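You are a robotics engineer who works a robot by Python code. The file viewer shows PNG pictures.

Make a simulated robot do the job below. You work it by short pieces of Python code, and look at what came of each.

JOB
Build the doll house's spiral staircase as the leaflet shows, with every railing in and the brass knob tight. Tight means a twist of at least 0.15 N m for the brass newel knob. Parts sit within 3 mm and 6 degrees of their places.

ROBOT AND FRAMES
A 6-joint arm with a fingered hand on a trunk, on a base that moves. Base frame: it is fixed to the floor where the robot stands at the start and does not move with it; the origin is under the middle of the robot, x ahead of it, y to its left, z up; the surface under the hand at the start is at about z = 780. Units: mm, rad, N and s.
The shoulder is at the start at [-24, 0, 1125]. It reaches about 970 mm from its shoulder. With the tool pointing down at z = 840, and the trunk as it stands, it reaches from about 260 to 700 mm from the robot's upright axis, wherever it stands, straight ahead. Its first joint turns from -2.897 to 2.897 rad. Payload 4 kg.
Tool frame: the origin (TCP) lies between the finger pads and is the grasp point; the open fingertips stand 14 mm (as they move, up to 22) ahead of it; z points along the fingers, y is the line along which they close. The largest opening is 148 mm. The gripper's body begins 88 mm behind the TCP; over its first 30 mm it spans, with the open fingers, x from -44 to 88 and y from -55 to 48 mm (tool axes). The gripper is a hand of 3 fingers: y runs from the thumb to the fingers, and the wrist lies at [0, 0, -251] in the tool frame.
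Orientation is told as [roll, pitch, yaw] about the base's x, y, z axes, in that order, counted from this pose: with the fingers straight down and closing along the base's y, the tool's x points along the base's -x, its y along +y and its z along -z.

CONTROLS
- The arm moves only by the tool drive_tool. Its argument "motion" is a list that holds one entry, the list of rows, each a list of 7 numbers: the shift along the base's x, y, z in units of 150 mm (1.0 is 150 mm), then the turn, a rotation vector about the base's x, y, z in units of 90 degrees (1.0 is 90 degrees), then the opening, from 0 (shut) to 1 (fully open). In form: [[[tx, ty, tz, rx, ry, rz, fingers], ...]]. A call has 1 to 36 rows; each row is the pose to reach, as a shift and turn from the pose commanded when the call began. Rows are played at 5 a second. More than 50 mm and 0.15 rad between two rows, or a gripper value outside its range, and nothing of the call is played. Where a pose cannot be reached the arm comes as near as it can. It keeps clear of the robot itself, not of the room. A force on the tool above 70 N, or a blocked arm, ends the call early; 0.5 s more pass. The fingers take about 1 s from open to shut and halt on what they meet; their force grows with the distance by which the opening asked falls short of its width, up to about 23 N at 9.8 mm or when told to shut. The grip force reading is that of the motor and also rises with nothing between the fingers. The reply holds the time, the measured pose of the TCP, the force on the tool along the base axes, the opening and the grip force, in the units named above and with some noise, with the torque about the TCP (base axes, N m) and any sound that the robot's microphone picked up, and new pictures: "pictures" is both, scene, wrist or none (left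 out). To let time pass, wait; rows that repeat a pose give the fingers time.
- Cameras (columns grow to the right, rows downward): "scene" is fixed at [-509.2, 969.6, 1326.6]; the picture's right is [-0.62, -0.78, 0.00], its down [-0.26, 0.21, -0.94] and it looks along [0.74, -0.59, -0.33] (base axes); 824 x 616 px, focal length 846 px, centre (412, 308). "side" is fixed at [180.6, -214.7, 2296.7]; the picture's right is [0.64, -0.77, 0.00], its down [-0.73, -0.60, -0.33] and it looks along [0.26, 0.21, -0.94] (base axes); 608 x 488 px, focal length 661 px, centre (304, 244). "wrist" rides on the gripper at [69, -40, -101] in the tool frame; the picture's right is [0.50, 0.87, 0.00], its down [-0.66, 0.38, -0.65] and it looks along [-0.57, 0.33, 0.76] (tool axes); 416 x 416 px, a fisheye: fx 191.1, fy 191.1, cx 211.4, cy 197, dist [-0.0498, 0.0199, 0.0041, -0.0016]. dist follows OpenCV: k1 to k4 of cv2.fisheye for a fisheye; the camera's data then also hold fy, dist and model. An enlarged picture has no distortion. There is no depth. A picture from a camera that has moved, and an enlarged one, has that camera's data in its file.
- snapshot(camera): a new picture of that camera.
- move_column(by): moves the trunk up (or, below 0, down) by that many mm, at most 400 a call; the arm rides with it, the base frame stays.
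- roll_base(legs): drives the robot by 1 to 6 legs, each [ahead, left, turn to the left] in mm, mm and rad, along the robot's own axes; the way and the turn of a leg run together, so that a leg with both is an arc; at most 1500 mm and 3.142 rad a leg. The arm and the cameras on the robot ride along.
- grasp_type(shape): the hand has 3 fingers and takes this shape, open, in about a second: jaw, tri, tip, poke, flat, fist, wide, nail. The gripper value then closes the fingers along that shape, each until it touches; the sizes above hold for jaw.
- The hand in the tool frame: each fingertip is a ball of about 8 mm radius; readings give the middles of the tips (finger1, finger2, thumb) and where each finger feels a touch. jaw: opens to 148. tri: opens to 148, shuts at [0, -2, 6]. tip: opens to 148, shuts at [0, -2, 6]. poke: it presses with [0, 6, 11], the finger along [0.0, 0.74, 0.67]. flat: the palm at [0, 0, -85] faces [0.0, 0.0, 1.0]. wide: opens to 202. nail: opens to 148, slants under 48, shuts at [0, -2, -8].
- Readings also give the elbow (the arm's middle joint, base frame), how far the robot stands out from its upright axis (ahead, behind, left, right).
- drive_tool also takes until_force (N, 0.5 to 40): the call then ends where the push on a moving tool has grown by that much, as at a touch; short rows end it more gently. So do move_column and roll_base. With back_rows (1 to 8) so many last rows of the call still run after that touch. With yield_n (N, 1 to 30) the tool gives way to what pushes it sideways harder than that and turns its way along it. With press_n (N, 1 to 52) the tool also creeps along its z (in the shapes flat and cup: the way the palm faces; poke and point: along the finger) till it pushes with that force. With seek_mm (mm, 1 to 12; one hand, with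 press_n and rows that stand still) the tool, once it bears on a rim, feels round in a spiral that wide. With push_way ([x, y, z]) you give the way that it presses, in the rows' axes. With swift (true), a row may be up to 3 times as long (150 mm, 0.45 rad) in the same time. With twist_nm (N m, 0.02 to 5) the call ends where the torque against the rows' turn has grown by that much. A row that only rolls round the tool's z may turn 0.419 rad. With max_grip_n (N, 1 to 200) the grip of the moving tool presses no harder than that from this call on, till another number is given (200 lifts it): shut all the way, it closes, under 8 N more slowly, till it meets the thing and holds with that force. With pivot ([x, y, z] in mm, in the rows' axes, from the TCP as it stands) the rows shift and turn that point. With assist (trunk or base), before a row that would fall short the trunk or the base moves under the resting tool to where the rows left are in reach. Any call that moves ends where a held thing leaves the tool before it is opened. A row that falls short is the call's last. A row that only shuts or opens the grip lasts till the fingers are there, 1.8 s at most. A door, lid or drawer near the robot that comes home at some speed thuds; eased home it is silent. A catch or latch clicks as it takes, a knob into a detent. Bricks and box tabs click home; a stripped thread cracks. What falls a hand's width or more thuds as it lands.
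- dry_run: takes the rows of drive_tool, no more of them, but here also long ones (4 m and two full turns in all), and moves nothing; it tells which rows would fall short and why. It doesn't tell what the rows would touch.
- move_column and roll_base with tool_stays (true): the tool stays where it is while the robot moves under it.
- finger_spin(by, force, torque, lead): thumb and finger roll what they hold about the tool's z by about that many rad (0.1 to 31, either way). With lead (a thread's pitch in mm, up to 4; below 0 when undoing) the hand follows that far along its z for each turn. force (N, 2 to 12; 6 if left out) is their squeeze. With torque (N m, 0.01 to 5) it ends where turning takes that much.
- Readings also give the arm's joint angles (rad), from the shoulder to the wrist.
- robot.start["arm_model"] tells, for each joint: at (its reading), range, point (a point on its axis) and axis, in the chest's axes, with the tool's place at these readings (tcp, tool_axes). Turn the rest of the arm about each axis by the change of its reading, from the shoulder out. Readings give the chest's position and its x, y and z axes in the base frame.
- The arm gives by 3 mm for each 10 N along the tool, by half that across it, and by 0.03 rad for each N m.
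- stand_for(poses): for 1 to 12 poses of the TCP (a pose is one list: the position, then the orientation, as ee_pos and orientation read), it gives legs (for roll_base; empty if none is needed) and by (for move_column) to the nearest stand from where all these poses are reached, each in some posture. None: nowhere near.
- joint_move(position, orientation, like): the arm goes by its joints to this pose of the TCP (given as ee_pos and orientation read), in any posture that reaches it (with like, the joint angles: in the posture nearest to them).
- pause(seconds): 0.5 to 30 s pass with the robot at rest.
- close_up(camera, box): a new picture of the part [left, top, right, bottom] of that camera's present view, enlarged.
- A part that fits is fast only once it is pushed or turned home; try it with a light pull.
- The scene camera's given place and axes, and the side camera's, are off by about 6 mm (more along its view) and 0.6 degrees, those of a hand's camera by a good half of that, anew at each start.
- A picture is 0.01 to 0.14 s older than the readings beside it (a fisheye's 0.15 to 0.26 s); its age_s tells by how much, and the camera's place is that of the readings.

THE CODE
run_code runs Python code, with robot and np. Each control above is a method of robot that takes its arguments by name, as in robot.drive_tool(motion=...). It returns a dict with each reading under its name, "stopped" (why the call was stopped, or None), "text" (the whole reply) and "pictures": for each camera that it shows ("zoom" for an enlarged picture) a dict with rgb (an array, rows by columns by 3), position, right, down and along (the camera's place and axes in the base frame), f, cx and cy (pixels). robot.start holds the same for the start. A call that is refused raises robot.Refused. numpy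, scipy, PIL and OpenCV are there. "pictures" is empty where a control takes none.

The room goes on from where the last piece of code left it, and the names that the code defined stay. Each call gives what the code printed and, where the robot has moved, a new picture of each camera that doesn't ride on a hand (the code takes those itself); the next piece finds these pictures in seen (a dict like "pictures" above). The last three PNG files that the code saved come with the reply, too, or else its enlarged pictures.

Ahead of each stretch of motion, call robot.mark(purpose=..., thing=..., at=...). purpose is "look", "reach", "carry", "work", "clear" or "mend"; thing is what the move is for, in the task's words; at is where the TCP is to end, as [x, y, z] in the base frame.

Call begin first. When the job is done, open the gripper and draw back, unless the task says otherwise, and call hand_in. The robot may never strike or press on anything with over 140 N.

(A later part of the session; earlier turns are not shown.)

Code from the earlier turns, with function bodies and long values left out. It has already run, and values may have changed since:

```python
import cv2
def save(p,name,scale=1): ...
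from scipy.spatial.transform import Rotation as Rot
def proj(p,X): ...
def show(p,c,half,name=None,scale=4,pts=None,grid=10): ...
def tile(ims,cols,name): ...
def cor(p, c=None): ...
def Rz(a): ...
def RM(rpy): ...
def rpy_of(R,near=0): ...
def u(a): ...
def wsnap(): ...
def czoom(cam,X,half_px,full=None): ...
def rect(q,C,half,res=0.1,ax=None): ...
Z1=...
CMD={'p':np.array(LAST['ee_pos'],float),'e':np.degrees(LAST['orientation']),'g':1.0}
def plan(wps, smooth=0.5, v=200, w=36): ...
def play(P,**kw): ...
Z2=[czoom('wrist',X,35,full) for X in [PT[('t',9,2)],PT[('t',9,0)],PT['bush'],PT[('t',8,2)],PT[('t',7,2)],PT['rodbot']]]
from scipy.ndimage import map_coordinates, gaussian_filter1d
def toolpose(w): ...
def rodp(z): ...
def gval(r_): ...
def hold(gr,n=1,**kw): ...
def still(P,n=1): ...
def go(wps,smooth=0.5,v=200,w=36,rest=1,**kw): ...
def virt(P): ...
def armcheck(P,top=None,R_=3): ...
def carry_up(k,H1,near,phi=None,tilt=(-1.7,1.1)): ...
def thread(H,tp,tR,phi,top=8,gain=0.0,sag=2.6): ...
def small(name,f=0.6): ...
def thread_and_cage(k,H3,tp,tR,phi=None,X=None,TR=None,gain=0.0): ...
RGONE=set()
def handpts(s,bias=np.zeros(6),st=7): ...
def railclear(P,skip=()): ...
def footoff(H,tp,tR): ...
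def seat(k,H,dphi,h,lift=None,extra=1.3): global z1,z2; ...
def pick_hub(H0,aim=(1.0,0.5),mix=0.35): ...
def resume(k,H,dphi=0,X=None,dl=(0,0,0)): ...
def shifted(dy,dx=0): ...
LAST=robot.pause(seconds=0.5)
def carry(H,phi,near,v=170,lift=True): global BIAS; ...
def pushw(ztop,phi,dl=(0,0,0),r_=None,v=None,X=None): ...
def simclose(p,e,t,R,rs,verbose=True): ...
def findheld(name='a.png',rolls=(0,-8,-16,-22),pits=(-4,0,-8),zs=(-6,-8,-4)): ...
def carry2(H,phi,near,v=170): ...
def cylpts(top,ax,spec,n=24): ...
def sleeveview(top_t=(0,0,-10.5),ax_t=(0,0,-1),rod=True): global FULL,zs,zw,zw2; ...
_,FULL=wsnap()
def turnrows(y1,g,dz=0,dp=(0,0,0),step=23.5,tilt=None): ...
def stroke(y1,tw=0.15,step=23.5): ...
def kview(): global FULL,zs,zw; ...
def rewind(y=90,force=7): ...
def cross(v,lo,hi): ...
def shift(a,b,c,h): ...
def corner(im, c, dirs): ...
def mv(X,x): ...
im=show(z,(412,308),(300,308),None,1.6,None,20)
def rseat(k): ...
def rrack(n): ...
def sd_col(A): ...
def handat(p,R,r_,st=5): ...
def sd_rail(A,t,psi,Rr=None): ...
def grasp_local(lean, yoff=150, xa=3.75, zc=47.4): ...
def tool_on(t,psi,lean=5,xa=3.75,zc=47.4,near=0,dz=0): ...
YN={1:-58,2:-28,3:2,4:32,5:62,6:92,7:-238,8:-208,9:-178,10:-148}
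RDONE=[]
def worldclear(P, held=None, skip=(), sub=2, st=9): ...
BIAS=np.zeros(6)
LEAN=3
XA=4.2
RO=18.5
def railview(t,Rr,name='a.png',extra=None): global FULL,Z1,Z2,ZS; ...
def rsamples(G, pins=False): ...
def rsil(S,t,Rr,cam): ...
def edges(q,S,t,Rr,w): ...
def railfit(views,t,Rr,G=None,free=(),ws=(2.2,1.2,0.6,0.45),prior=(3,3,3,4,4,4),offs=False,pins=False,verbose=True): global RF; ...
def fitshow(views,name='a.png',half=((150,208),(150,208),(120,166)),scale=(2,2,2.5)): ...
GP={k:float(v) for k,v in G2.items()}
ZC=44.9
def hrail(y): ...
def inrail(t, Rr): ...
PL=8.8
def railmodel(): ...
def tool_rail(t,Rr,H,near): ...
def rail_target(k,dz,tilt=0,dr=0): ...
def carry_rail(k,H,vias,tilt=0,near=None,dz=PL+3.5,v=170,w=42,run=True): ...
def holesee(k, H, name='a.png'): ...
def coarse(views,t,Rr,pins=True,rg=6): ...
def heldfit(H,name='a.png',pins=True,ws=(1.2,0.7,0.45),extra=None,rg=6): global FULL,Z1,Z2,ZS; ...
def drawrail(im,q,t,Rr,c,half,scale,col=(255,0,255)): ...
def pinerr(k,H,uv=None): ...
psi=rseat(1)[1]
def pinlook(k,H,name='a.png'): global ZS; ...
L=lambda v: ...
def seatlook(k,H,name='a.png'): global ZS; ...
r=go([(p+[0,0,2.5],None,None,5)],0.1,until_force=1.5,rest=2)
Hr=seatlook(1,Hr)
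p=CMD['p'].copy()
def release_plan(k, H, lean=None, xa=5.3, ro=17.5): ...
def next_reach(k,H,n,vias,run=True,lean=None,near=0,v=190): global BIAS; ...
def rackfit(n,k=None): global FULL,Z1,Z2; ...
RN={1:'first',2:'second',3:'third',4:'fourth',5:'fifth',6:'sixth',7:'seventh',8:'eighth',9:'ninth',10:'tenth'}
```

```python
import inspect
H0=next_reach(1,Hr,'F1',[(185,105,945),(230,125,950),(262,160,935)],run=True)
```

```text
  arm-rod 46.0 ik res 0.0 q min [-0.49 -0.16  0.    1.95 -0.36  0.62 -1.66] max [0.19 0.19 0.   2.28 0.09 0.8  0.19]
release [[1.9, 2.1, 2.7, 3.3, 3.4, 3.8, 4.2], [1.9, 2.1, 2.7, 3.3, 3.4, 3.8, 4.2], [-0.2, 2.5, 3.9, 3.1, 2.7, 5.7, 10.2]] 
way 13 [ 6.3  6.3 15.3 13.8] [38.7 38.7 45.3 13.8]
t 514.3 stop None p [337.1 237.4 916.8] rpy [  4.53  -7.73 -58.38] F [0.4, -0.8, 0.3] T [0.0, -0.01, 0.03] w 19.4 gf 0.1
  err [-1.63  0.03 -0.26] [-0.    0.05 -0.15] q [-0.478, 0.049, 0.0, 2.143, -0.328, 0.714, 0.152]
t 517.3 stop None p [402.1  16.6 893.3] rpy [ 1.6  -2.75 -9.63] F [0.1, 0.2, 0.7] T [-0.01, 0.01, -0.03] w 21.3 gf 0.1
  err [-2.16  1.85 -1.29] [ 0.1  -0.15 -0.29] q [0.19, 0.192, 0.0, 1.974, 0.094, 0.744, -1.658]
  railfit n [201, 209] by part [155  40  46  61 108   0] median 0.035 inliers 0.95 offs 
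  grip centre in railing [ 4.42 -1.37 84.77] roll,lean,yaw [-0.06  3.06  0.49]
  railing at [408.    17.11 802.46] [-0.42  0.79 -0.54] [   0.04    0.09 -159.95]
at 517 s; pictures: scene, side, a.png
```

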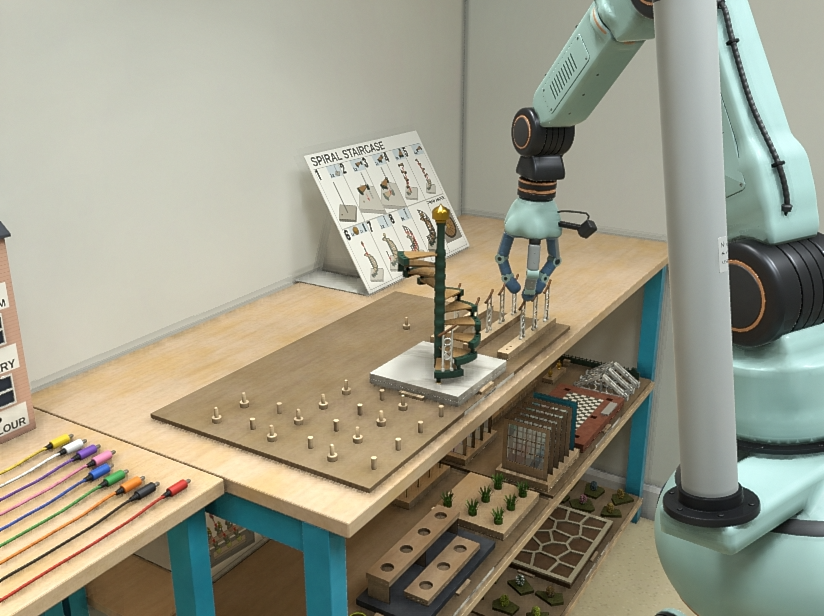

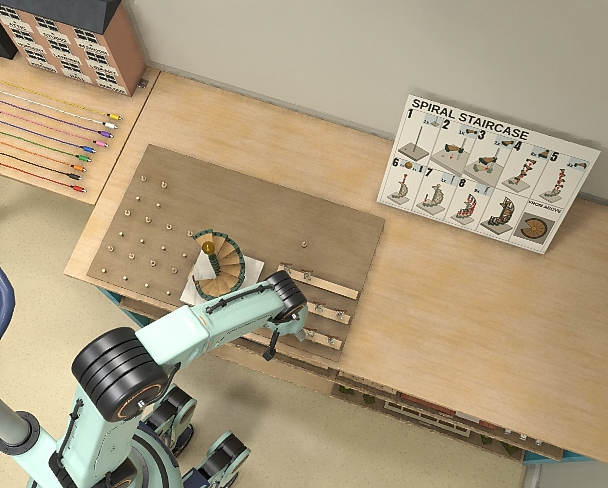

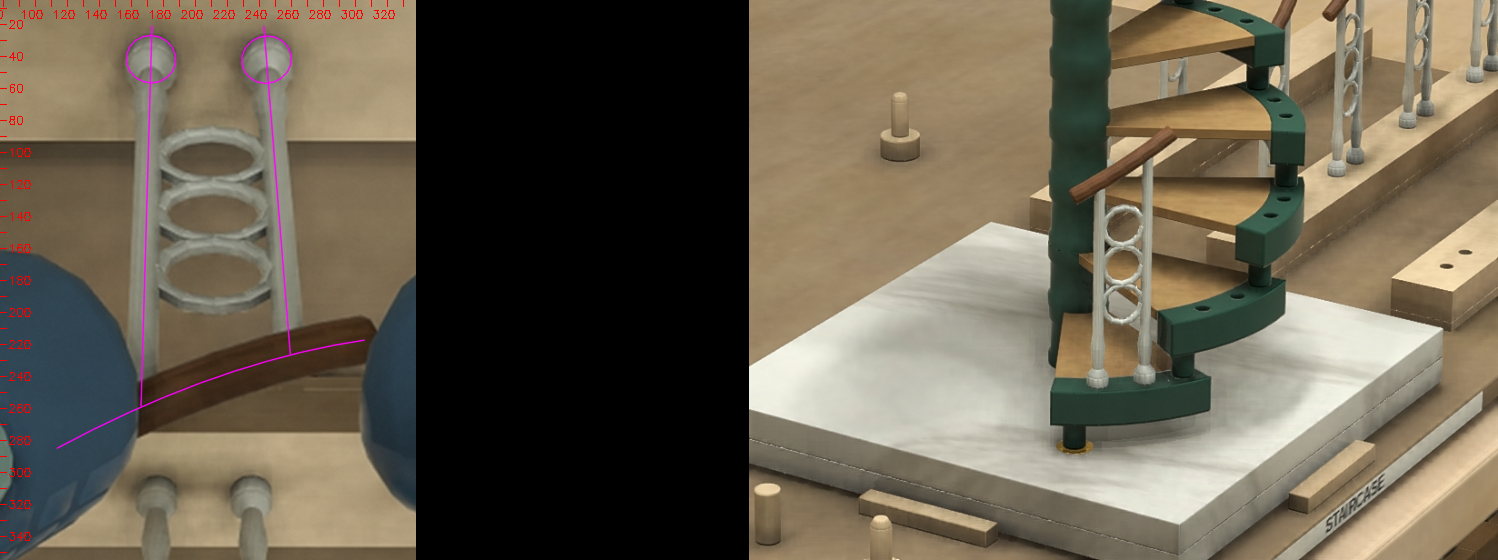

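```python
def take_rail(n,k,H0,near=0,psi=200.4):
    tp,tR=toolpose(FULL);t=tp+tR@H0[0];pg,eg=tool_on(t,psi,LEAN,XA,ZC,near=near);d=pg-tp;print('d',d)
    p=CMD['p'].copy();r=go([(p+d*[1,1,.2],None,None,25),(p+d,None,None,25)],smooth=0.3,until_force=2.5)
    if r['stopped']: return None
    return r
r=take_rail('F1',2,H0)
H1=rackfit('F1')
```

```text
d [  0.84  -1.23 -39.86]
t 519.7 stop None p [404.   14.2 853.9] rpy [ 1.6  -2.75 -9.63] F [-0.1, 0.6, 0.4] T [0.01, -0.01, 0.03] w 21.3 gf 0.1
  err [-1.1   0.69 -0.83] [ 0.1  -0.15 -0.29] q [0.19, 0.264, 0.0, 2.0, 0.106, 0.648, -1.674]
  railfit n [139, 160] by part [140  20  24  23  92   0] median 0.028 inliers 0.92 offs 
  grip centre in railing [ 4.1   0.55 45.58] roll,lean,yaw [-0.05  3.06  0.49]
  railing at [408.37  17.31 803.9 ] [-0.05  0.99  0.9 ] [   0.14    0.19 -159.92]
at 520 s; pictures: scene, side, a.png
```

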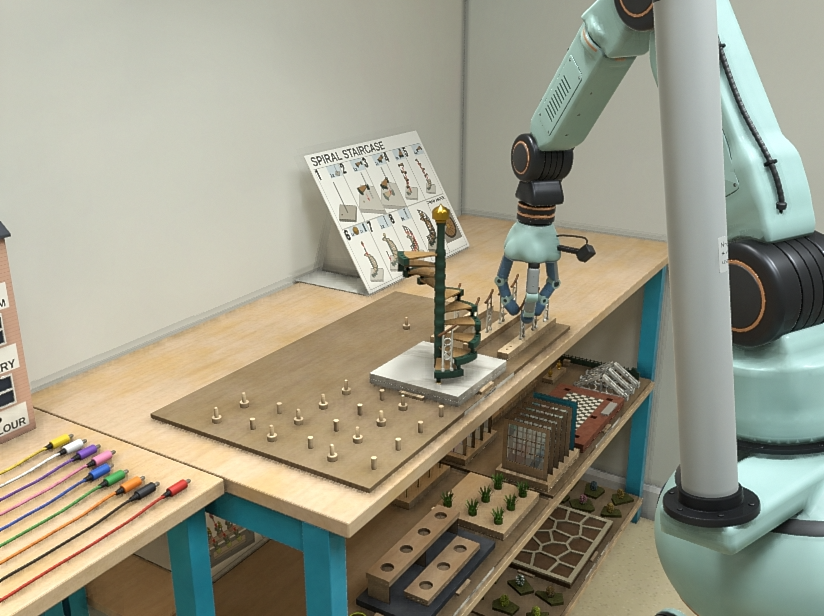

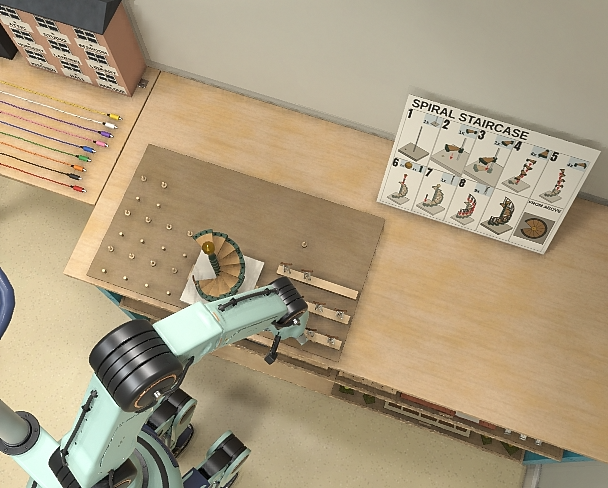

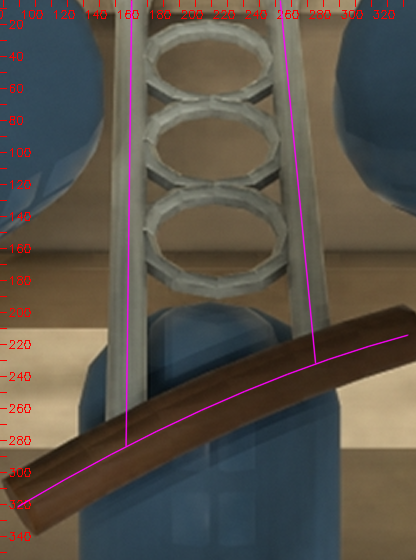

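```python
r=hold(gval(9.0),max_grip_n=5);print(r['text'][:700])
Hr=heldfit(H1,pins=False);RGONE.add('F1')
# dry plan of lift and carry
P0=plan([(CMD['p']+[0,0,8],None,None,25),(CMD['p']+[0,0,20],None,None,60)],0.2);c=virt(P0)
carry_rail(2,Hr,[(265,160,900),(245,122,925),(210,98,935)],run=False);CMD.update(c)
```

```text
t 521.0 stop None p [404.1  14.1 854. ] rpy [ 1.6  -2.75 -9.63] F [-0.4, 0.4, 0.0] T [-0.02, 0.01, -0.01] w 2.9 gf 5.0
  err [-1.    0.59 -0.73] [ 0.1  -0.15 -0.29] q [0.19, 0.264, 0.0, 2.0, 0.106, 0.648, -1.674]
t: 521.0
ee_pos: [404.1, 14.1, 854.0]
orientation: [0.028, -0.048, -0.168]
force: [-0.4, 0.4, 0.0]
mean force: [0.07, -0.14, 0.17]
torque: [-0.02, 0.01, -0.01]
grip_width: 2.9
gripper_force: 5.0
shape: tip
fingertips: [[6.2, 3.0, 5.1], [-8.5, 4.7, 6.0], [-0.2, -7.4, 4.8]]
touch: [[3.6, 3.1, 5.3], [-4.1, 2.2, 6.5], [-1.8, -3.0, 4.9]]
joint angles: [0.19, 0.264, 0.0, 2.0, 0.106, 0.648, -1.674]
elbow: [145.6, 66.2, 1343.9]
joints allow a turn about the tool's z of: [4.712, -1.222]
trunk travel left (down, up): [-176.0, 141.0]
robot x, y, heading: [-9.8, 88.2, -0.003]
stands out: [466.0, 313.0, 336.0, 260.0]
chest position: [-78.1, 89.2, 1031.2]
chest axes: [[0.9823, 0.0, -0.1873], [0.0, 1.0, 0.
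  railfit n [50, 41] by part [ 7 20 23 22 19  0] median 0.039 inliers 0.95 offs 
  grip centre in railing [ 3.19  0.93 45.23] roll,lean,yaw [-0.03  2.2  -0.96]
  railing at [408.    17.55 804.42] [   0.14    1.06 -158.46]
  arm-rod 67.0 ik res 0.0 q min [-0.33 -0.06  0.    1.99 -0.11  0.71 -1.64] max [ 0.18  0.21  0.    2.21  0.09  0.77 -0.67]
12 least: col, treads, set, rack, held-stair, held-rails [ 2.7  2.7  3.9 21.8  2.7  7.4] before the last 5 [35.9 40.2 47.  21.8 25.1 30.4]
[[99. 99. 99. 77. 60. 46. 36. 26. 15.  7.  3.  3.]
 [93. 83. 68. 57. 44. 42. 40. 26. 15.  7.  3.  3.]
 [47. 47. 47. 47. 47. 47. 47. 33. 15.  8.  5.  4.]
 [22. 36. 47. 47. 47. 47. 47. 47. 47. 47. 47. 47.]
 [99. 96. 76. 61. 44. 32. 25. 15.  7.  4.  3.  3.]
 [30. 42. 64. 76. 90. 81. 56. 33. 16.  9.  7.  7.]]
at 521 s; pictures: scene, side, a.png
```

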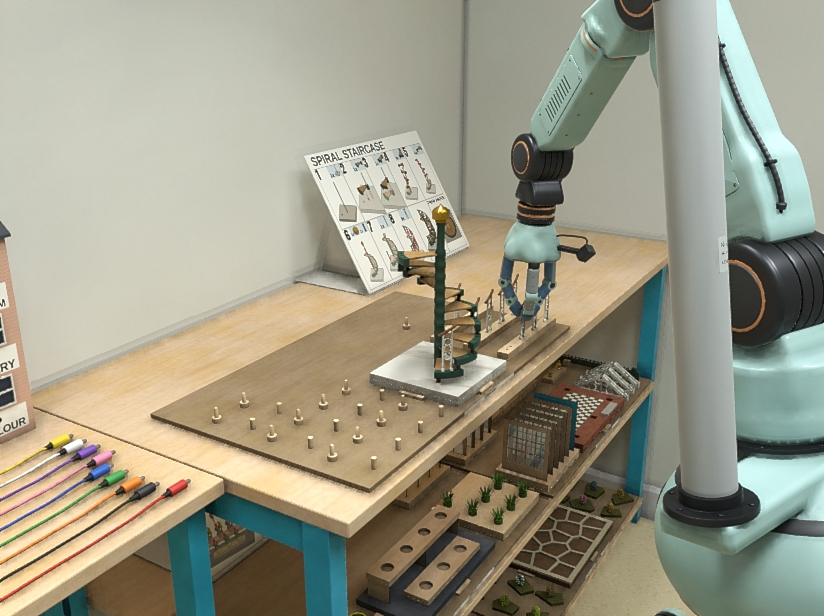

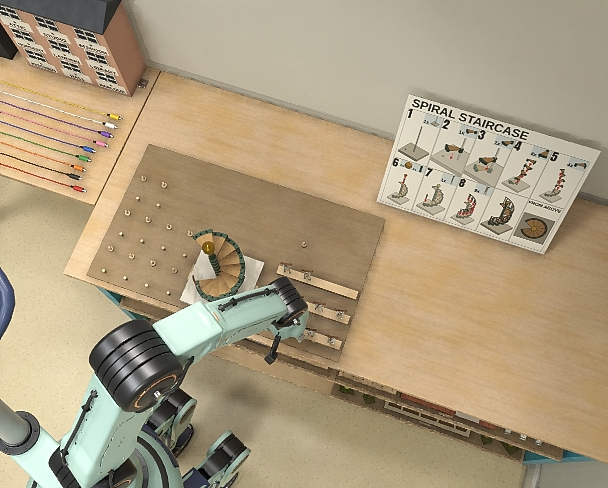

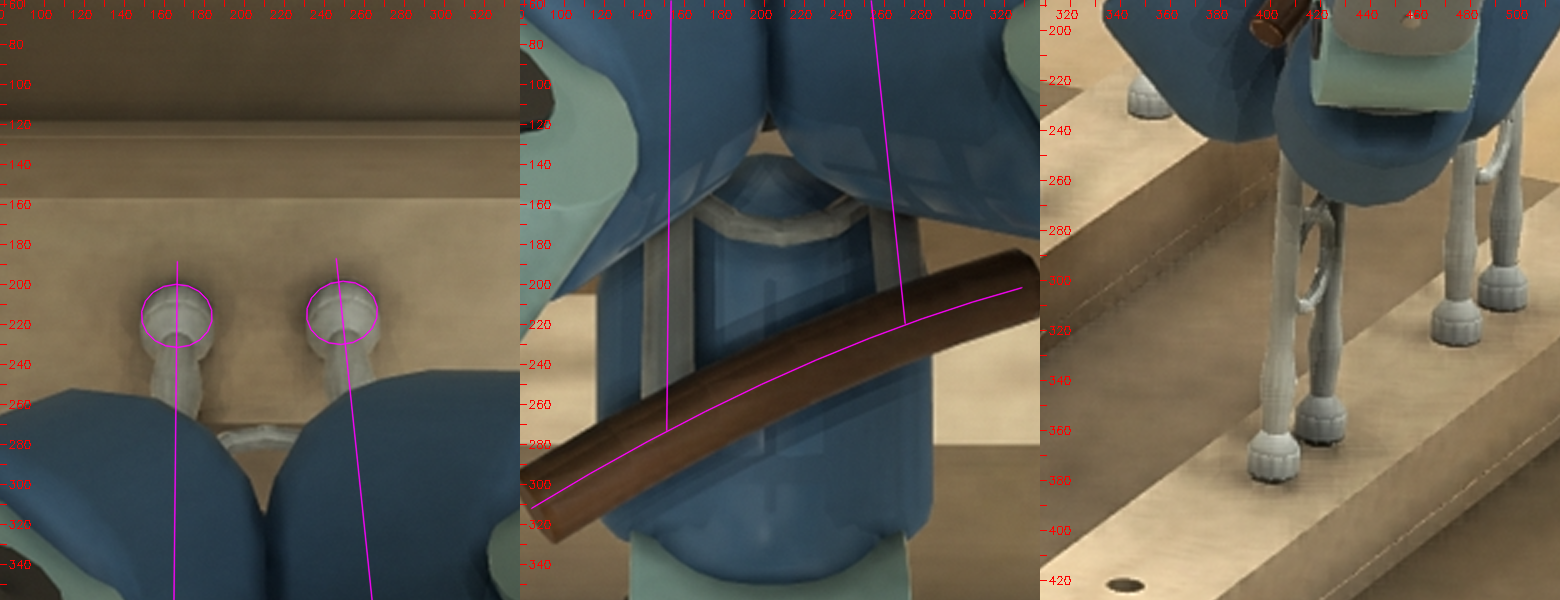

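```python
def Hof(c,E):
    A=Rot.from_euler('xyz',E,degrees=True).as_matrix()@RM([0,0,150]);return (-A.T@np.array(c,float)+[0,0,4.7],A.T)
def Hpar(H):
    A=H[1].T;return A@(np.array([0,0,4.7])-H[0]),Rot.from_matrix(A@RM([0,0,150]).T).as_euler('xyz',degrees=True)
def lift_carry(k,H,vias,tilt=0,near=None,dz=PL+3.5,v=170,w=42,run=True,dr=16,up=9):
    near=YN[k] if near is None else near
    c_,E_=Hpar(H);He=Hof(c_+[0.2,0.2,0],[E_[0],1.7,(E_[2]-2)/2])
    P0=plan([(CMD['p']+[0,0,7],None,None,25),(CMD['p']+[0,0,17],None,None,60)],0.01);c=virt(P0)
    p1,e1=tool_rail(*rail_target(k,dz,tilt),He,near);p2,e2=tool_rail(*rail_target(k,dz+up,tilt,dr),He,near)
    e=CMD['e'].copy();pts=[CMD['p'],CMD['p']+[0,0,12]]+[rodp(z)+R_*u(a) for a,R_,z in vias]+[p2];L=np.cumsum([0]+[np.linalg.norm(b-a) for a,b in zip(pts[:-1],pts[1:])])
    wps=[(pt,e+(e2-e)*np.clip((l-L[1])/(L[-1]-L[1])*1.04,0,1),None) for pt,l in zip(pts[1:],L[1:])]+[(p1+[0,0,3],e1,None,55),(p1,e1,None,25)]
    P=plan(wps,0.45,v=v,w=w);cl=worldclear(P,He);CMD.update(c);P=np.r_[P0,P];o,Q=armcheck(P)
    print(len(P),'least: col, treads, set, rack, held-stair, held-rails',cl.min(0).round(1),'before the last 5',cl[:-5].min(0).round(1))
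    if run and cl[:-5].min()>6 and cl.min()>1 and o[:,1].max()<1 and np.abs(Q[:,6]).max()<2.97 and o[:,0].min()>15:
        robot.mark(purpose='carry',thing=RN[k]+' railing',at=p1.tolist());r=play(still(P));return He if not r['stopped'] else None
    print(cl.T.round(0));return None
print(Hpar(Hr))
He=lift_carry(2,Hr,[(268,160,900),(245,120,925),(210,98,935)],tilt=0.5)
if He is not None: Hr,pe_=pinlook(2,He)
```

```text
(array([ 3.19,  0.93, 45.23]), array([-0.03,  2.2 , -0.96]))
  arm-rod 67.0 ik res 0.0 q min [-0.33 -0.06  0.    1.98 -0.11  0.66 -1.67] max [ 0.19  0.26  0.    2.21  0.1   0.77 -0.66]
15 least: col, treads, set, rack, held-stair, held-rails [ 3.5  3.5  4.2 19.2  2.7  7.5] before the last 5 [36.6 40.7 47.  19.2 25.3 28.9]
t 524.4 stop None p [331.5 205.6 904. ] rpy [  1.2   -1.72 -29.16] F [0.5, -0.2, -0.1] T [-0.01, -0.02, -0.01] w 1.6 gf 5.2
  err [-1.64  1.02 -2.06] [0.07 0.17 0.26] q [-0.325, 0.054, 0.0, 2.155, -0.101, 0.719, -0.668]
  railfit n [45, 38] by part [11 20 15 22 11  4] median 0.039 inliers 0.92 offs 
  grip centre in railing [ 3.24  1.15 44.24] roll,lean,yaw [0.63 3.02 1.86]
  railing at [334.88 206.75 855.31] [ -0.82  -0.95 179.1 ]
  holes [([245.8, 192.3], 0.56), ([166.4, 189.8], 0.57)]
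  stair seen off by [-0.28  1.13  1.27 -2.93] 
  TIP-HOLE (out, along, up) [2.13 0.13 1.37] railing roll,tilt,yaw [-0.82 -0.95 -0.04]
  scene px tip-hole predicted [[6.2, -2.9], [6.2, -2.2]] touch [True, True, True]
at 524 s; pictures: scene, side, a.png
```

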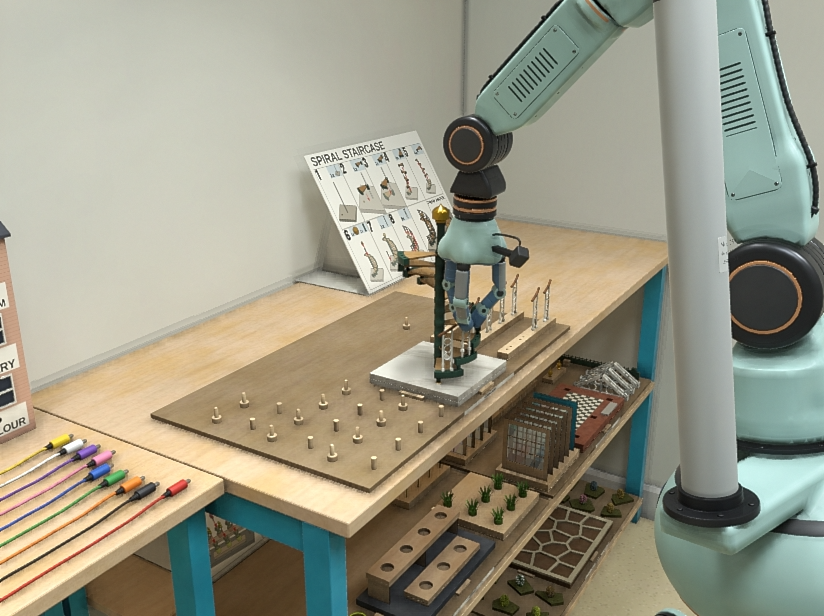

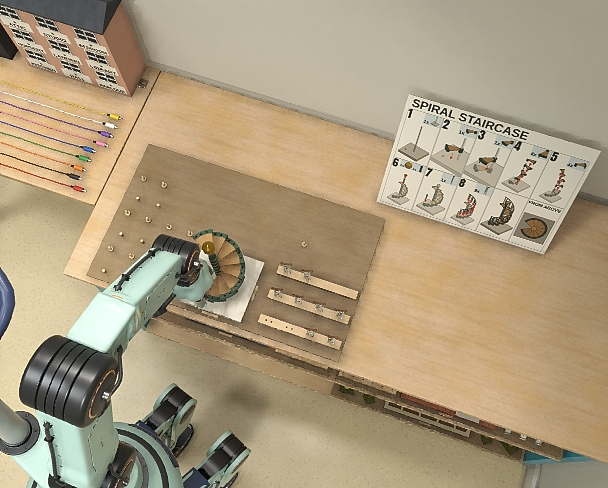

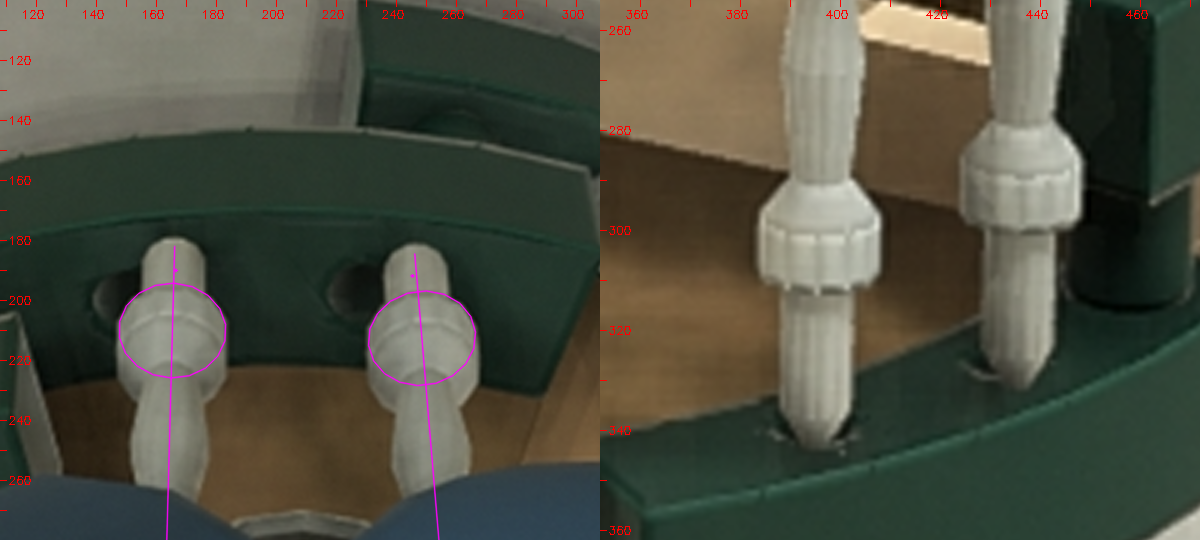

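```python
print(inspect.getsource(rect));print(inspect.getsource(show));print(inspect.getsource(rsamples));print(GP,pe_)
im,G_=rect(cor(Z1),rseat(2)[0],16,0.05,None);save(np.clip(im.astype(float)*2.2,0,255).astype(np.uint8),'a.png')
```

```text
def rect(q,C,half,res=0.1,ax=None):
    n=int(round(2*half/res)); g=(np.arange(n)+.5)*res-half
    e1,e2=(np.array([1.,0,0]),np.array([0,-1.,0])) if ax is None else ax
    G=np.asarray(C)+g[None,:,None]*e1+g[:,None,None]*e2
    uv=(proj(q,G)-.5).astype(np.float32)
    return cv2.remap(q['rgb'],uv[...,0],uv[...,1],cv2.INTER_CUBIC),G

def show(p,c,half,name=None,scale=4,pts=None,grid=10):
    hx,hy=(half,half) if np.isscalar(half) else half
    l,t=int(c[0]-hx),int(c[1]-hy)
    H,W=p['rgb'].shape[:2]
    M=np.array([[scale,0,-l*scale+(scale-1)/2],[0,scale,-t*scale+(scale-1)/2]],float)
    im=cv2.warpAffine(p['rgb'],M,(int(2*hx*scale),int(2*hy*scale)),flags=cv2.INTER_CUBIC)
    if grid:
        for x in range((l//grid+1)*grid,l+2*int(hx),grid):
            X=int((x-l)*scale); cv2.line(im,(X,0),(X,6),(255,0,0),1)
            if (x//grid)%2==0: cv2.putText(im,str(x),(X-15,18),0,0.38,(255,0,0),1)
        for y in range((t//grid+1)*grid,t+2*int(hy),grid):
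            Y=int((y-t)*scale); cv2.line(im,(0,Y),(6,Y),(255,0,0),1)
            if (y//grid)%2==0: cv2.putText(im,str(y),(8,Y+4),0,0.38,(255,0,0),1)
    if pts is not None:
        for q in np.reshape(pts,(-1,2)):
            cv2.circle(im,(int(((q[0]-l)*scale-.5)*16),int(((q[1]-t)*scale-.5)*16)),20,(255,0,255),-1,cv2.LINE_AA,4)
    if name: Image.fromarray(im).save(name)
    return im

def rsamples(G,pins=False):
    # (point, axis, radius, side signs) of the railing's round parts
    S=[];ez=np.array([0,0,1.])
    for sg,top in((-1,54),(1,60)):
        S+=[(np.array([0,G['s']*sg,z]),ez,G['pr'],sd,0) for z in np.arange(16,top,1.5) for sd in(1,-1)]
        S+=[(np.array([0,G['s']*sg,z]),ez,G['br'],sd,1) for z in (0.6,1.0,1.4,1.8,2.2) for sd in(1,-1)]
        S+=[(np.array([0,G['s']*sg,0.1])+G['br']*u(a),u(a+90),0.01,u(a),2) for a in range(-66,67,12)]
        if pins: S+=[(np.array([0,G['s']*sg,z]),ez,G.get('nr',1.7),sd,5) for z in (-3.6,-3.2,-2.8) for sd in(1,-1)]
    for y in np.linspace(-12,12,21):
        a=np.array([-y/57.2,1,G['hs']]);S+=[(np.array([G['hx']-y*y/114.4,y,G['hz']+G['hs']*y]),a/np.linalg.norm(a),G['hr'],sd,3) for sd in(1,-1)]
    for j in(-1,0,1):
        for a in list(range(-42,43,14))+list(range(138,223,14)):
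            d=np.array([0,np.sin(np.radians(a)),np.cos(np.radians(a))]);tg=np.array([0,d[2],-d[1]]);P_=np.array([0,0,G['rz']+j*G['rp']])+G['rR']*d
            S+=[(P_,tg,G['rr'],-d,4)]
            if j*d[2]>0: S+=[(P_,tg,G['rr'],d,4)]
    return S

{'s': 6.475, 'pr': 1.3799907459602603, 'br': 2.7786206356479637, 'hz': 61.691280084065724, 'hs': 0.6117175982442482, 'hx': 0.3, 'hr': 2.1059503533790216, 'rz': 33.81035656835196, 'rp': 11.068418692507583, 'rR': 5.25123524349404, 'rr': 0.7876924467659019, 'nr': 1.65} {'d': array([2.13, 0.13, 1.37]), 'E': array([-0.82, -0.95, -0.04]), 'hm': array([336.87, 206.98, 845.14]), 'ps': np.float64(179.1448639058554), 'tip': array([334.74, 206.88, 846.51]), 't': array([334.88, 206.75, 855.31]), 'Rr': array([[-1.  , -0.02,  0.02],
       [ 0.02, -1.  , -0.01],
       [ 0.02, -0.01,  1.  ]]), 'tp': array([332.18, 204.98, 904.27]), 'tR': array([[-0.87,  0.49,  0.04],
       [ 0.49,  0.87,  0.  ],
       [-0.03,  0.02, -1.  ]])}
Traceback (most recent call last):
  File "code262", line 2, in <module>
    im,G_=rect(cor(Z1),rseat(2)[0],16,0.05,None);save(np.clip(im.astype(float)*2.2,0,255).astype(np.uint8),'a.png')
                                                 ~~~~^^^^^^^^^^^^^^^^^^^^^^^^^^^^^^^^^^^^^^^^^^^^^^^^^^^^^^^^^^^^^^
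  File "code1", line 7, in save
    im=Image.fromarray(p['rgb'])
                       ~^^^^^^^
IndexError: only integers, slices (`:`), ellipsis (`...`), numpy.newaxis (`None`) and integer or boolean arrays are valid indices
at 524 s; pictures: none, as the robot has not moved
```

```python
LH=np.array([[0,-6.475,0],[0,6.475,0]])
def holes2(Z,k,guess=None,sr=4.0,rads=(1.7,1.8,1.9,2.0),verbose=True):
    q=cor(Z);ts,psi=rseat(k);ts=ts if guess is None else guess;Rs=Rz(psi)
    g=q['rgb'].astype(np.float32);gs=cv2.GaussianBlur(g,(0,0),0.9)
    white=((gs[...,0]>0.82*gs[...,1])&(gs[...,1]>62))|(gs[...,2]>1.15*gs[...,1]);bad=cv2.dilate(white.astype(np.uint8),np.ones((5,5),np.uint8)).astype(np.float32)
    Lm=np.log(gs[...,1]+4);an=np.arange(0,360,8);U=np.array([u(a) for a in an]);best=[]
    D=np.array([[dx,dy,0] for dx in np.arange(-sr,sr+.01,0.1) for dy in np.arange(-sr,sr+.01,0.1)])
    for rad in rads:
        C=(ts+(D[:,None,:]+LH[None])@Rs.T)[:,:,None,:]
        a=proj(q,C+(rad-0.28)*U)-.5;b=proj(q,C+(rad+0.28)*U)-.5
        m=lambda I,x:map_coordinates(I,[x[...,1],x[...,0]],order=1)
        ok=(m(bad,a)<0.1)&(m(bad,b)<0.1);s=(np.clip(m(Lm,b)-m(Lm,a),-0.3,0.35)*ok).sum((1,2));i=np.argmax(s);best.append((s[i],rad,i,ok[i].sum(1)))
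    s,rad,i,n=max(best,key=lambda x:x[0])
    if verbose: print('  holes',[(round(float(b[0]),1),b[1]) for b in best],'seen points',n,'off (out,along)',D[i][:2])
    return ts+Rs@D[i],rad
def drawholes(im,q,hm,k,c,half,scale,rad=1.85):
    o=np.array([int(c[0]-half[0]),int(c[1]-half[1])])
    for h in hm+LH@Rz(rseat(k)[1]).T:
        for a in range(0,360,20):
            uv=(proj(q,h+rad*u(a))-o)*scale-.5;cv2.circle(im,tuple((uv*16).astype(int).tolist()),14,(255,255,0),-1,cv2.LINE_AA,4)
    return im
gain=lambda im,g=0.6:(255*(im/255.)**g).astype(np.uint8)
hm,rad=holes2(Z1,2);hs,rs=holes2(ZS,2)
tile([drawholes(gain(show(Z1,(208,190),(100,90),None,3.5,None,10)),cor(Z1),hm,2,(208,190),(100,90),3.5,rad),drawholes(gain(show(ZS,(412,308),(60,54),None,5.8,None,10)),cor(ZS),hs,2,(412,308),(60,54),5.8,rs)],2,'a.png')
```

```text
holes [(12.2, 1.7), (11.4, 1.8), (10.5, 1.9), (9.9, 2.0)] seen points [24 17] off (out,along) [-1.4  1.2]
  holes [(4.7, 1.7), (4.8, 1.8), (4.7, 1.9), (4.5, 2.0)] seen points [22 28] off (out,along) [ 2.7 -2. ]
at 524 s; pictures: a.png
```

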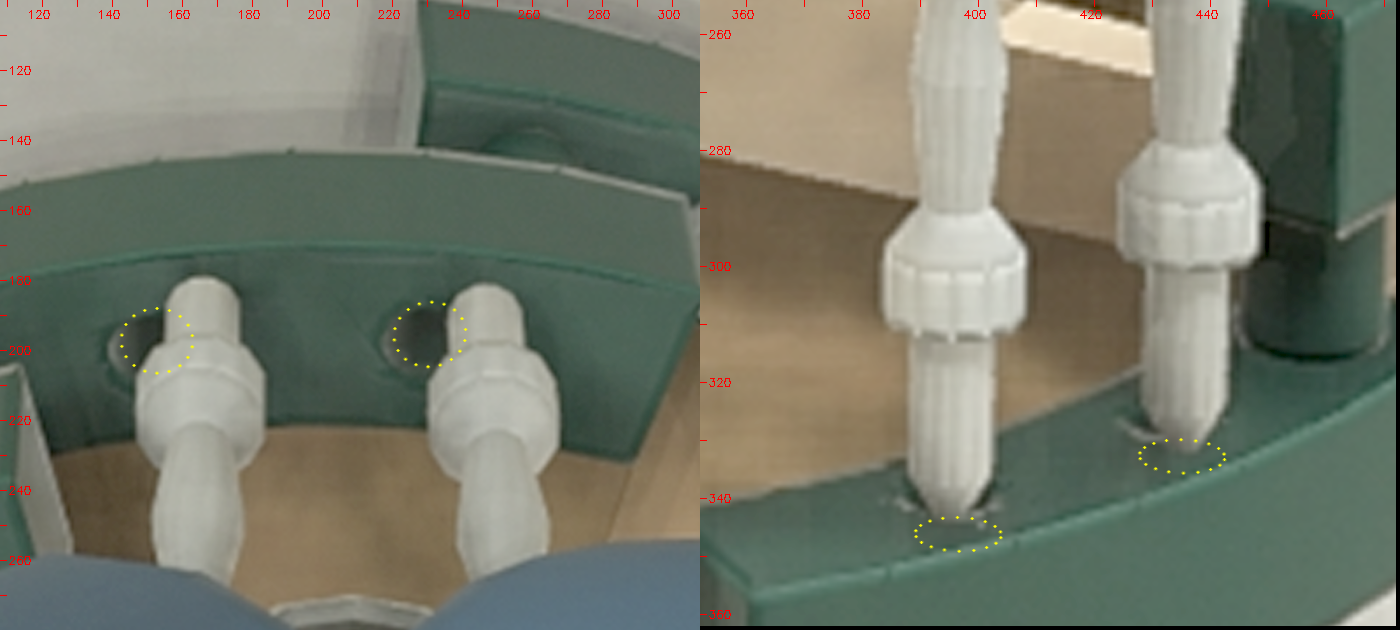

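```python
def holes2(Z,k,guess=None,sr=4.0,rads=(1.75,1.85,1.95),verbose=True,yaws=(0,)):
    q=cor(Z);ts,psi=rseat(k);ts=ts if guess is None else guess
    g=q['rgb'].astype(np.float32);gs=cv2.GaussianBlur(g,(0,0),0.9)
    gr=gs[...,1]-gs[...,0];c0=proj(q,ts).astype(int);sub=gs[max(0,c0[1]-40):c0[1]+40,max(0,c0[0]-70):c0[0]+70].reshape(-1,3);gm=sub[(sub[:,1]-sub[:,0])>0.2*sub[:,1]];G0=np.median(gm[:,1]);D0=np.median(gm[:,1]-gm[:,0])
    white=((gs[...,0]>0.8*gs[...,1])&(gs[...,1]>1.45*G0))|(gs[...,2]>1.15*gs[...,1]);bad=cv2.dilate(white.astype(np.uint8),np.ones((5,5),np.uint8)).astype(np.float32)
    Lm=np.clip(gr/D0,0,1.1)+0.35*np.clip(gs[...,1]/G0,0,1);an=np.arange(0,360,8);U=np.array([u(a) for a in an]);best=[]
    D=np.array([[dx,dy,0] for dx in np.arange(-sr,sr+.01,0.1) for dy in np.arange(-sr,sr+.01,0.1)])
    m=lambda I,x:map_coordinates(I,[x[...,1],x[...,0]],order=1)
    for yw in yaws:
      for rad in rads:
        Rs=Rz(psi+yw);C=(ts+(D[:,None,:]+LH[None])@Rs.T)[:,:,None,:]
        a=proj(q,C+(rad-0.28)*U)-.5;b=proj(q,C+(rad+0.28)*U)-.5
        ok=(m(bad,a)<0.1)&(m(bad,b)<0.1);s=(np.clip(m(Lm,b)-m(Lm,a),-0.5,0.7)*ok).sum((1,2));i=np.argmax(s);best.append((s[i],rad,i,ok[i].sum(1),yw))
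    s,rad,i,n,yw=max(best,key=lambda x:x[0])
    if verbose: print('  holes',[(round(float(b[0]),1),b[1],b[4]) for b in best],'seen points',n,'off (out,along)',D[i][:2])
    return ts+Rz(psi+yw)@D[i],rad
def pinlook2(k,H,name='a.png',fit=True,cam='scene',rg=6):
    global ZS,PE
    if fit: H=heldfit(H,None,rg=rg)
    tp,tR=toolpose(FULL);t,Rr=tp+tR@H[0],tR@H[1];ts,psi=rseat(k);hm,rad=holes2(Z1,k);tip=t+Rr@[0,0,-PL]
    d=(tip-hm)@Rz(psi);E=Rot.from_matrix(Rz(psi).T@Rr).as_euler('xyz',degrees=True);ray=(tip-cor(Z1)['position']);ray=ray/np.linalg.norm(ray)@Rz(psi)
    print('  TIP-HOLE (out,along,up)',d,'with depth bias',d+1.9*ray,'railing roll,tilt,yaw',E,'ray',ray)
    PE=dict(d=d,ray=ray,E=E,hm=hm,t=t,Rr=Rr,tip=tip,tp=tp,tR=tR)
    ZS=czoom(cam,ts+[0,0,6],69 if cam=='scene' else 50.6);cc=(412,308) if cam=='scene' else (304,244)
    tile([drawrail(drawholes(gain(show(Z1,(208,190),(100,90),None,3.3,None,10)),cor(Z1),hm,k,(208,190),(100,90),3.3,rad),cor(Z1),t,Rr,(208,190),(100,90),3.3),gain(show(ZS,cc,(60,54),None,5.5,None,10),0.75)],2,name)
    return H
Hr=pinlook2(2,Hr);print(LAST['force'])
```

```text
railfit n [46, 34] by part [ 8 20 16 22 10  4] median 0.049 inliers 0.88 offs 
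  grip centre in railing [ 3.18  1.15 44.18] roll,lean,yaw [0.56 3.04 1.97]
  railing at [334.8  206.69 855.36] [ -0.75  -0.98 178.99]
  holes [(23.3, 1.75, 0), (22.2, 1.85, 0), (21.2, 1.95, 0)] seen points [28 21] off (out,along) [-1.7  1.9]
  TIP-HOLE (out,along,up) [ 4.15 -2.95  2.69] with depth bias [ 3.26 -3.    1.02] railing roll,tilt,yaw [-0.75 -0.98 -3.08] ray [-0.47 -0.03 -0.88]
[0.5, -0.2, -0.1]
at 524 s; pictures: a.png
```

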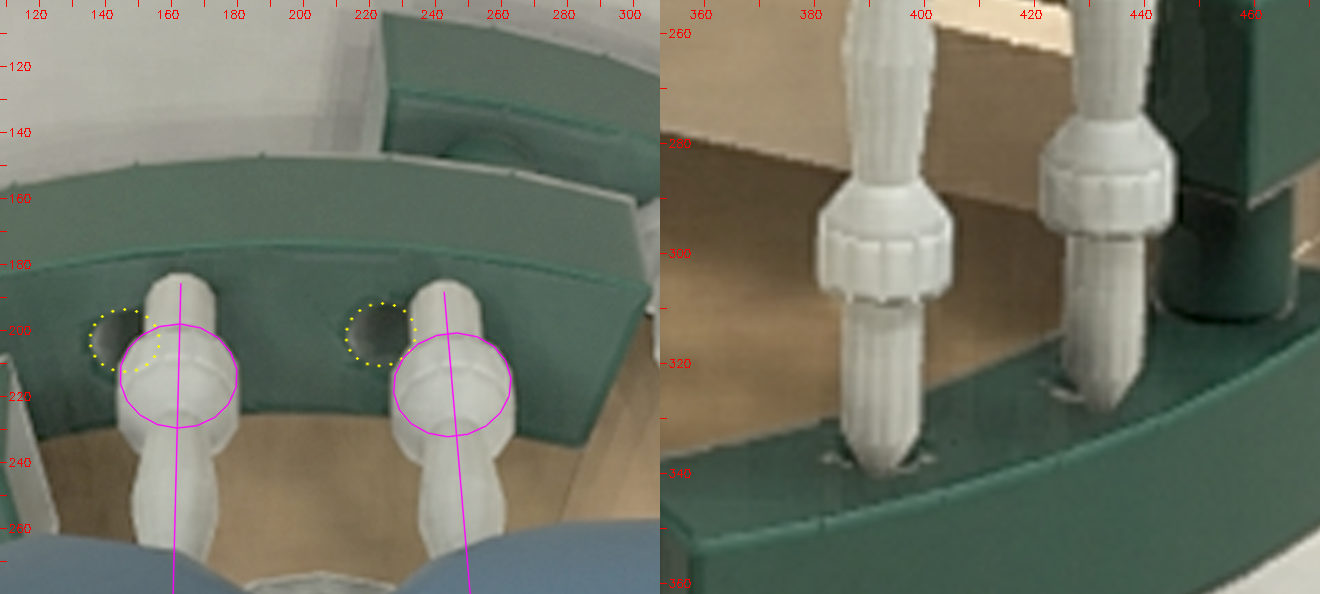

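```python
def adj_pose(k,d,tilt=0,yaw=0,fr=1.0,lever=None):
    # shift the pins' tips by d (out,along,up) and set the railing to the given tilt, turning about the tips
    psi=rseat(k)[1];Rd=Rz(psi+yaw)@Rot.from_euler('y',tilt,degrees=True).as_matrix();dR=Rot.from_rotvec(Rot.from_matrix(Rd@PE['Rr'].T).as_rotvec()*fr).as_matrix()
    arm=PE['tp']-PE['tip'];return CMD['p']-arm+Rz(psi)@np.array(d,float)+dR@arm,rpy_of(dR@RM(CMD['e']),CMD['e'][2])
p,e=adj_pose(2,[-3.4,3.0,0.6],tilt=-0.3)
P=plan([(p,e,None,12)],0.2,w=10);print(worldclear(P,Hr).min(0),p-CMD['p'],e-CMD['e'])
play(still(P));Hr=pinlook2(2,Hr)
```

```text
[ 1.14  1.14  4.05 47.   -0.31  7.75] [ 2.9  -2.27  0.59] [-0.34 -0.95  3.11]
t 525.3 stop None p [335.  202.6 906.4] rpy [  1.03  -2.98 -26.41] F [0.2, -0.5, 0.1] T [-0.07, 0.02, 0.01] w 2.6 gf 5.1
  err [-1.04  0.29 -0.24] [ 0.24 -0.14 -0.09] q [-0.326, 0.049, 0.0, 2.157, -0.127, 0.712, -0.695]
  railfit n [49, 38] by part [ 9 20 18 23 13  4] median 0.045 inliers 0.89 offs 
  grip centre in railing [ 3.09  1.44 44.05] roll,lean,yaw [1.26 3.17 0.6 ]
  railing at [338.05 205.82 857.9 ] [  -0.79   -0.1  -176.97]
  holes [(32.3, 1.75, 0), (33.4, 1.85, 0), (33.0, 1.95, 0)] seen points [32 33] off (out,along) [-2.1  0. ]
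  TIP-HOLE (out,along,up) [ 1.22 -0.05  5.23] with depth bias [ 0.3  -0.14  3.57] railing roll,tilt,yaw [-0.79 -0.1   0.96] ray [-0.48 -0.04 -0.87]
at 525 s; pictures: scene, side, a.png
```

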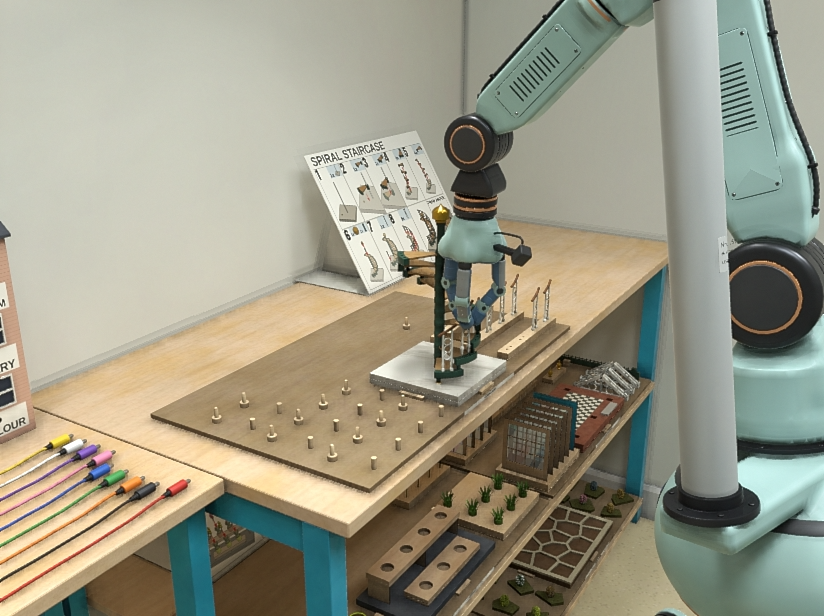

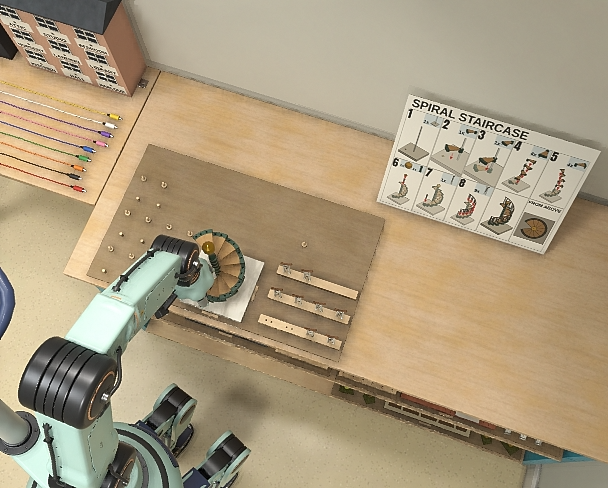

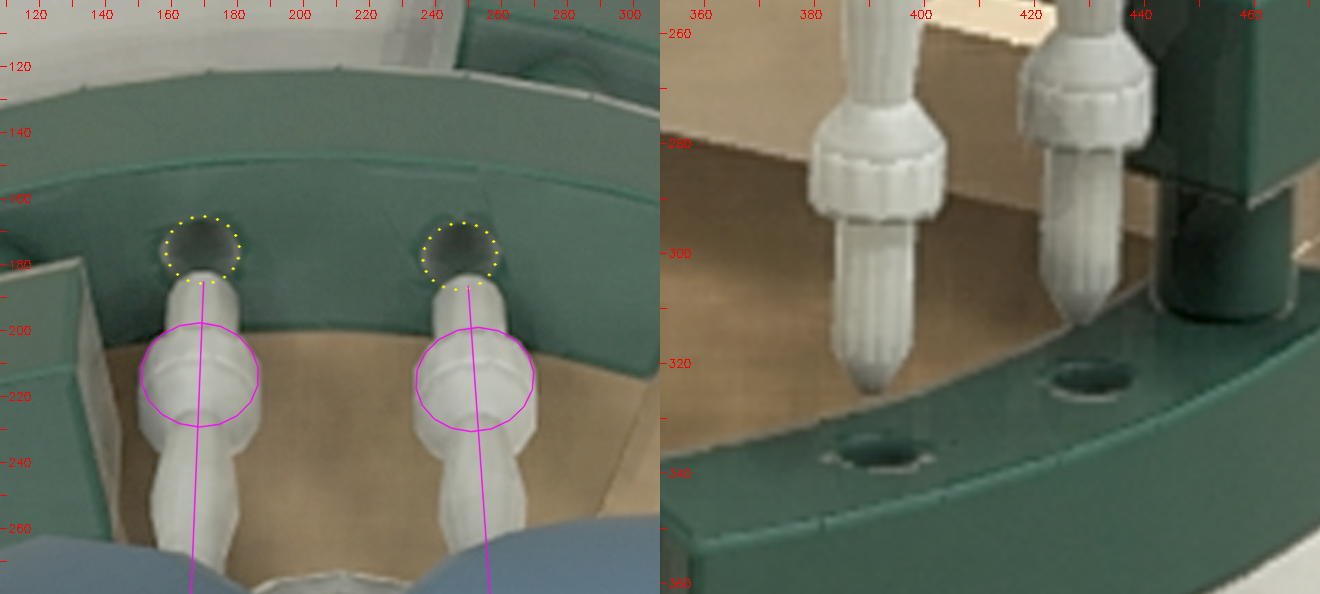

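```python
def push_rail(k,d,up,tilt=0,extra=1.3):
    psi=rseat(k)[1];p=CMD['p'].copy();dd=Rz(psi)@np.array([d[0],d[1],0.])
    p1=p+dd-[0,0,max(up-0.8,0.3)];p2=p+dd-[0,0,up+PL+extra]
    robot.mark(purpose='work',thing=RN[k]+' railing',at=p2.tolist())
    return go([(p1,None,None,8),(p2,None,None,10)],smooth=0.2,until_force=3)
r=push_rail(2,[0.1,0.1],2.8);Hr=seatlook(2,Hr)
```

```text
t 527.3 stop None p [335.  203.  893.6] rpy [  1.03  -2.98 -26.41] F [-0.4, 0.3, 3.3] T [-0.01, 0.0, 0.0] w 2.5 gf 5.3
  err [-0.95  0.8  -0.14] [ 0.24 -0.14 -0.09] q [-0.325, 0.073, 0.0, 2.168, -0.131, 0.675, -0.689]
  railfit n [52, 35] by part [10 20 24 22 11  0] median 0.048 inliers 1.0 offs 
  grip centre in railing [ 2.8   1.61 43.18] roll,lean,yaw [0.86 4.04 0.6 ]
  railing at [336.83 205.05 845.85] [  -0.42   -0.88 -176.98]
  from seat [0.34 0.79 1.98] [-0.42 -0.88  0.95] touch [True, True, True]
at 529 s; pictures: scene, side, a.png
```

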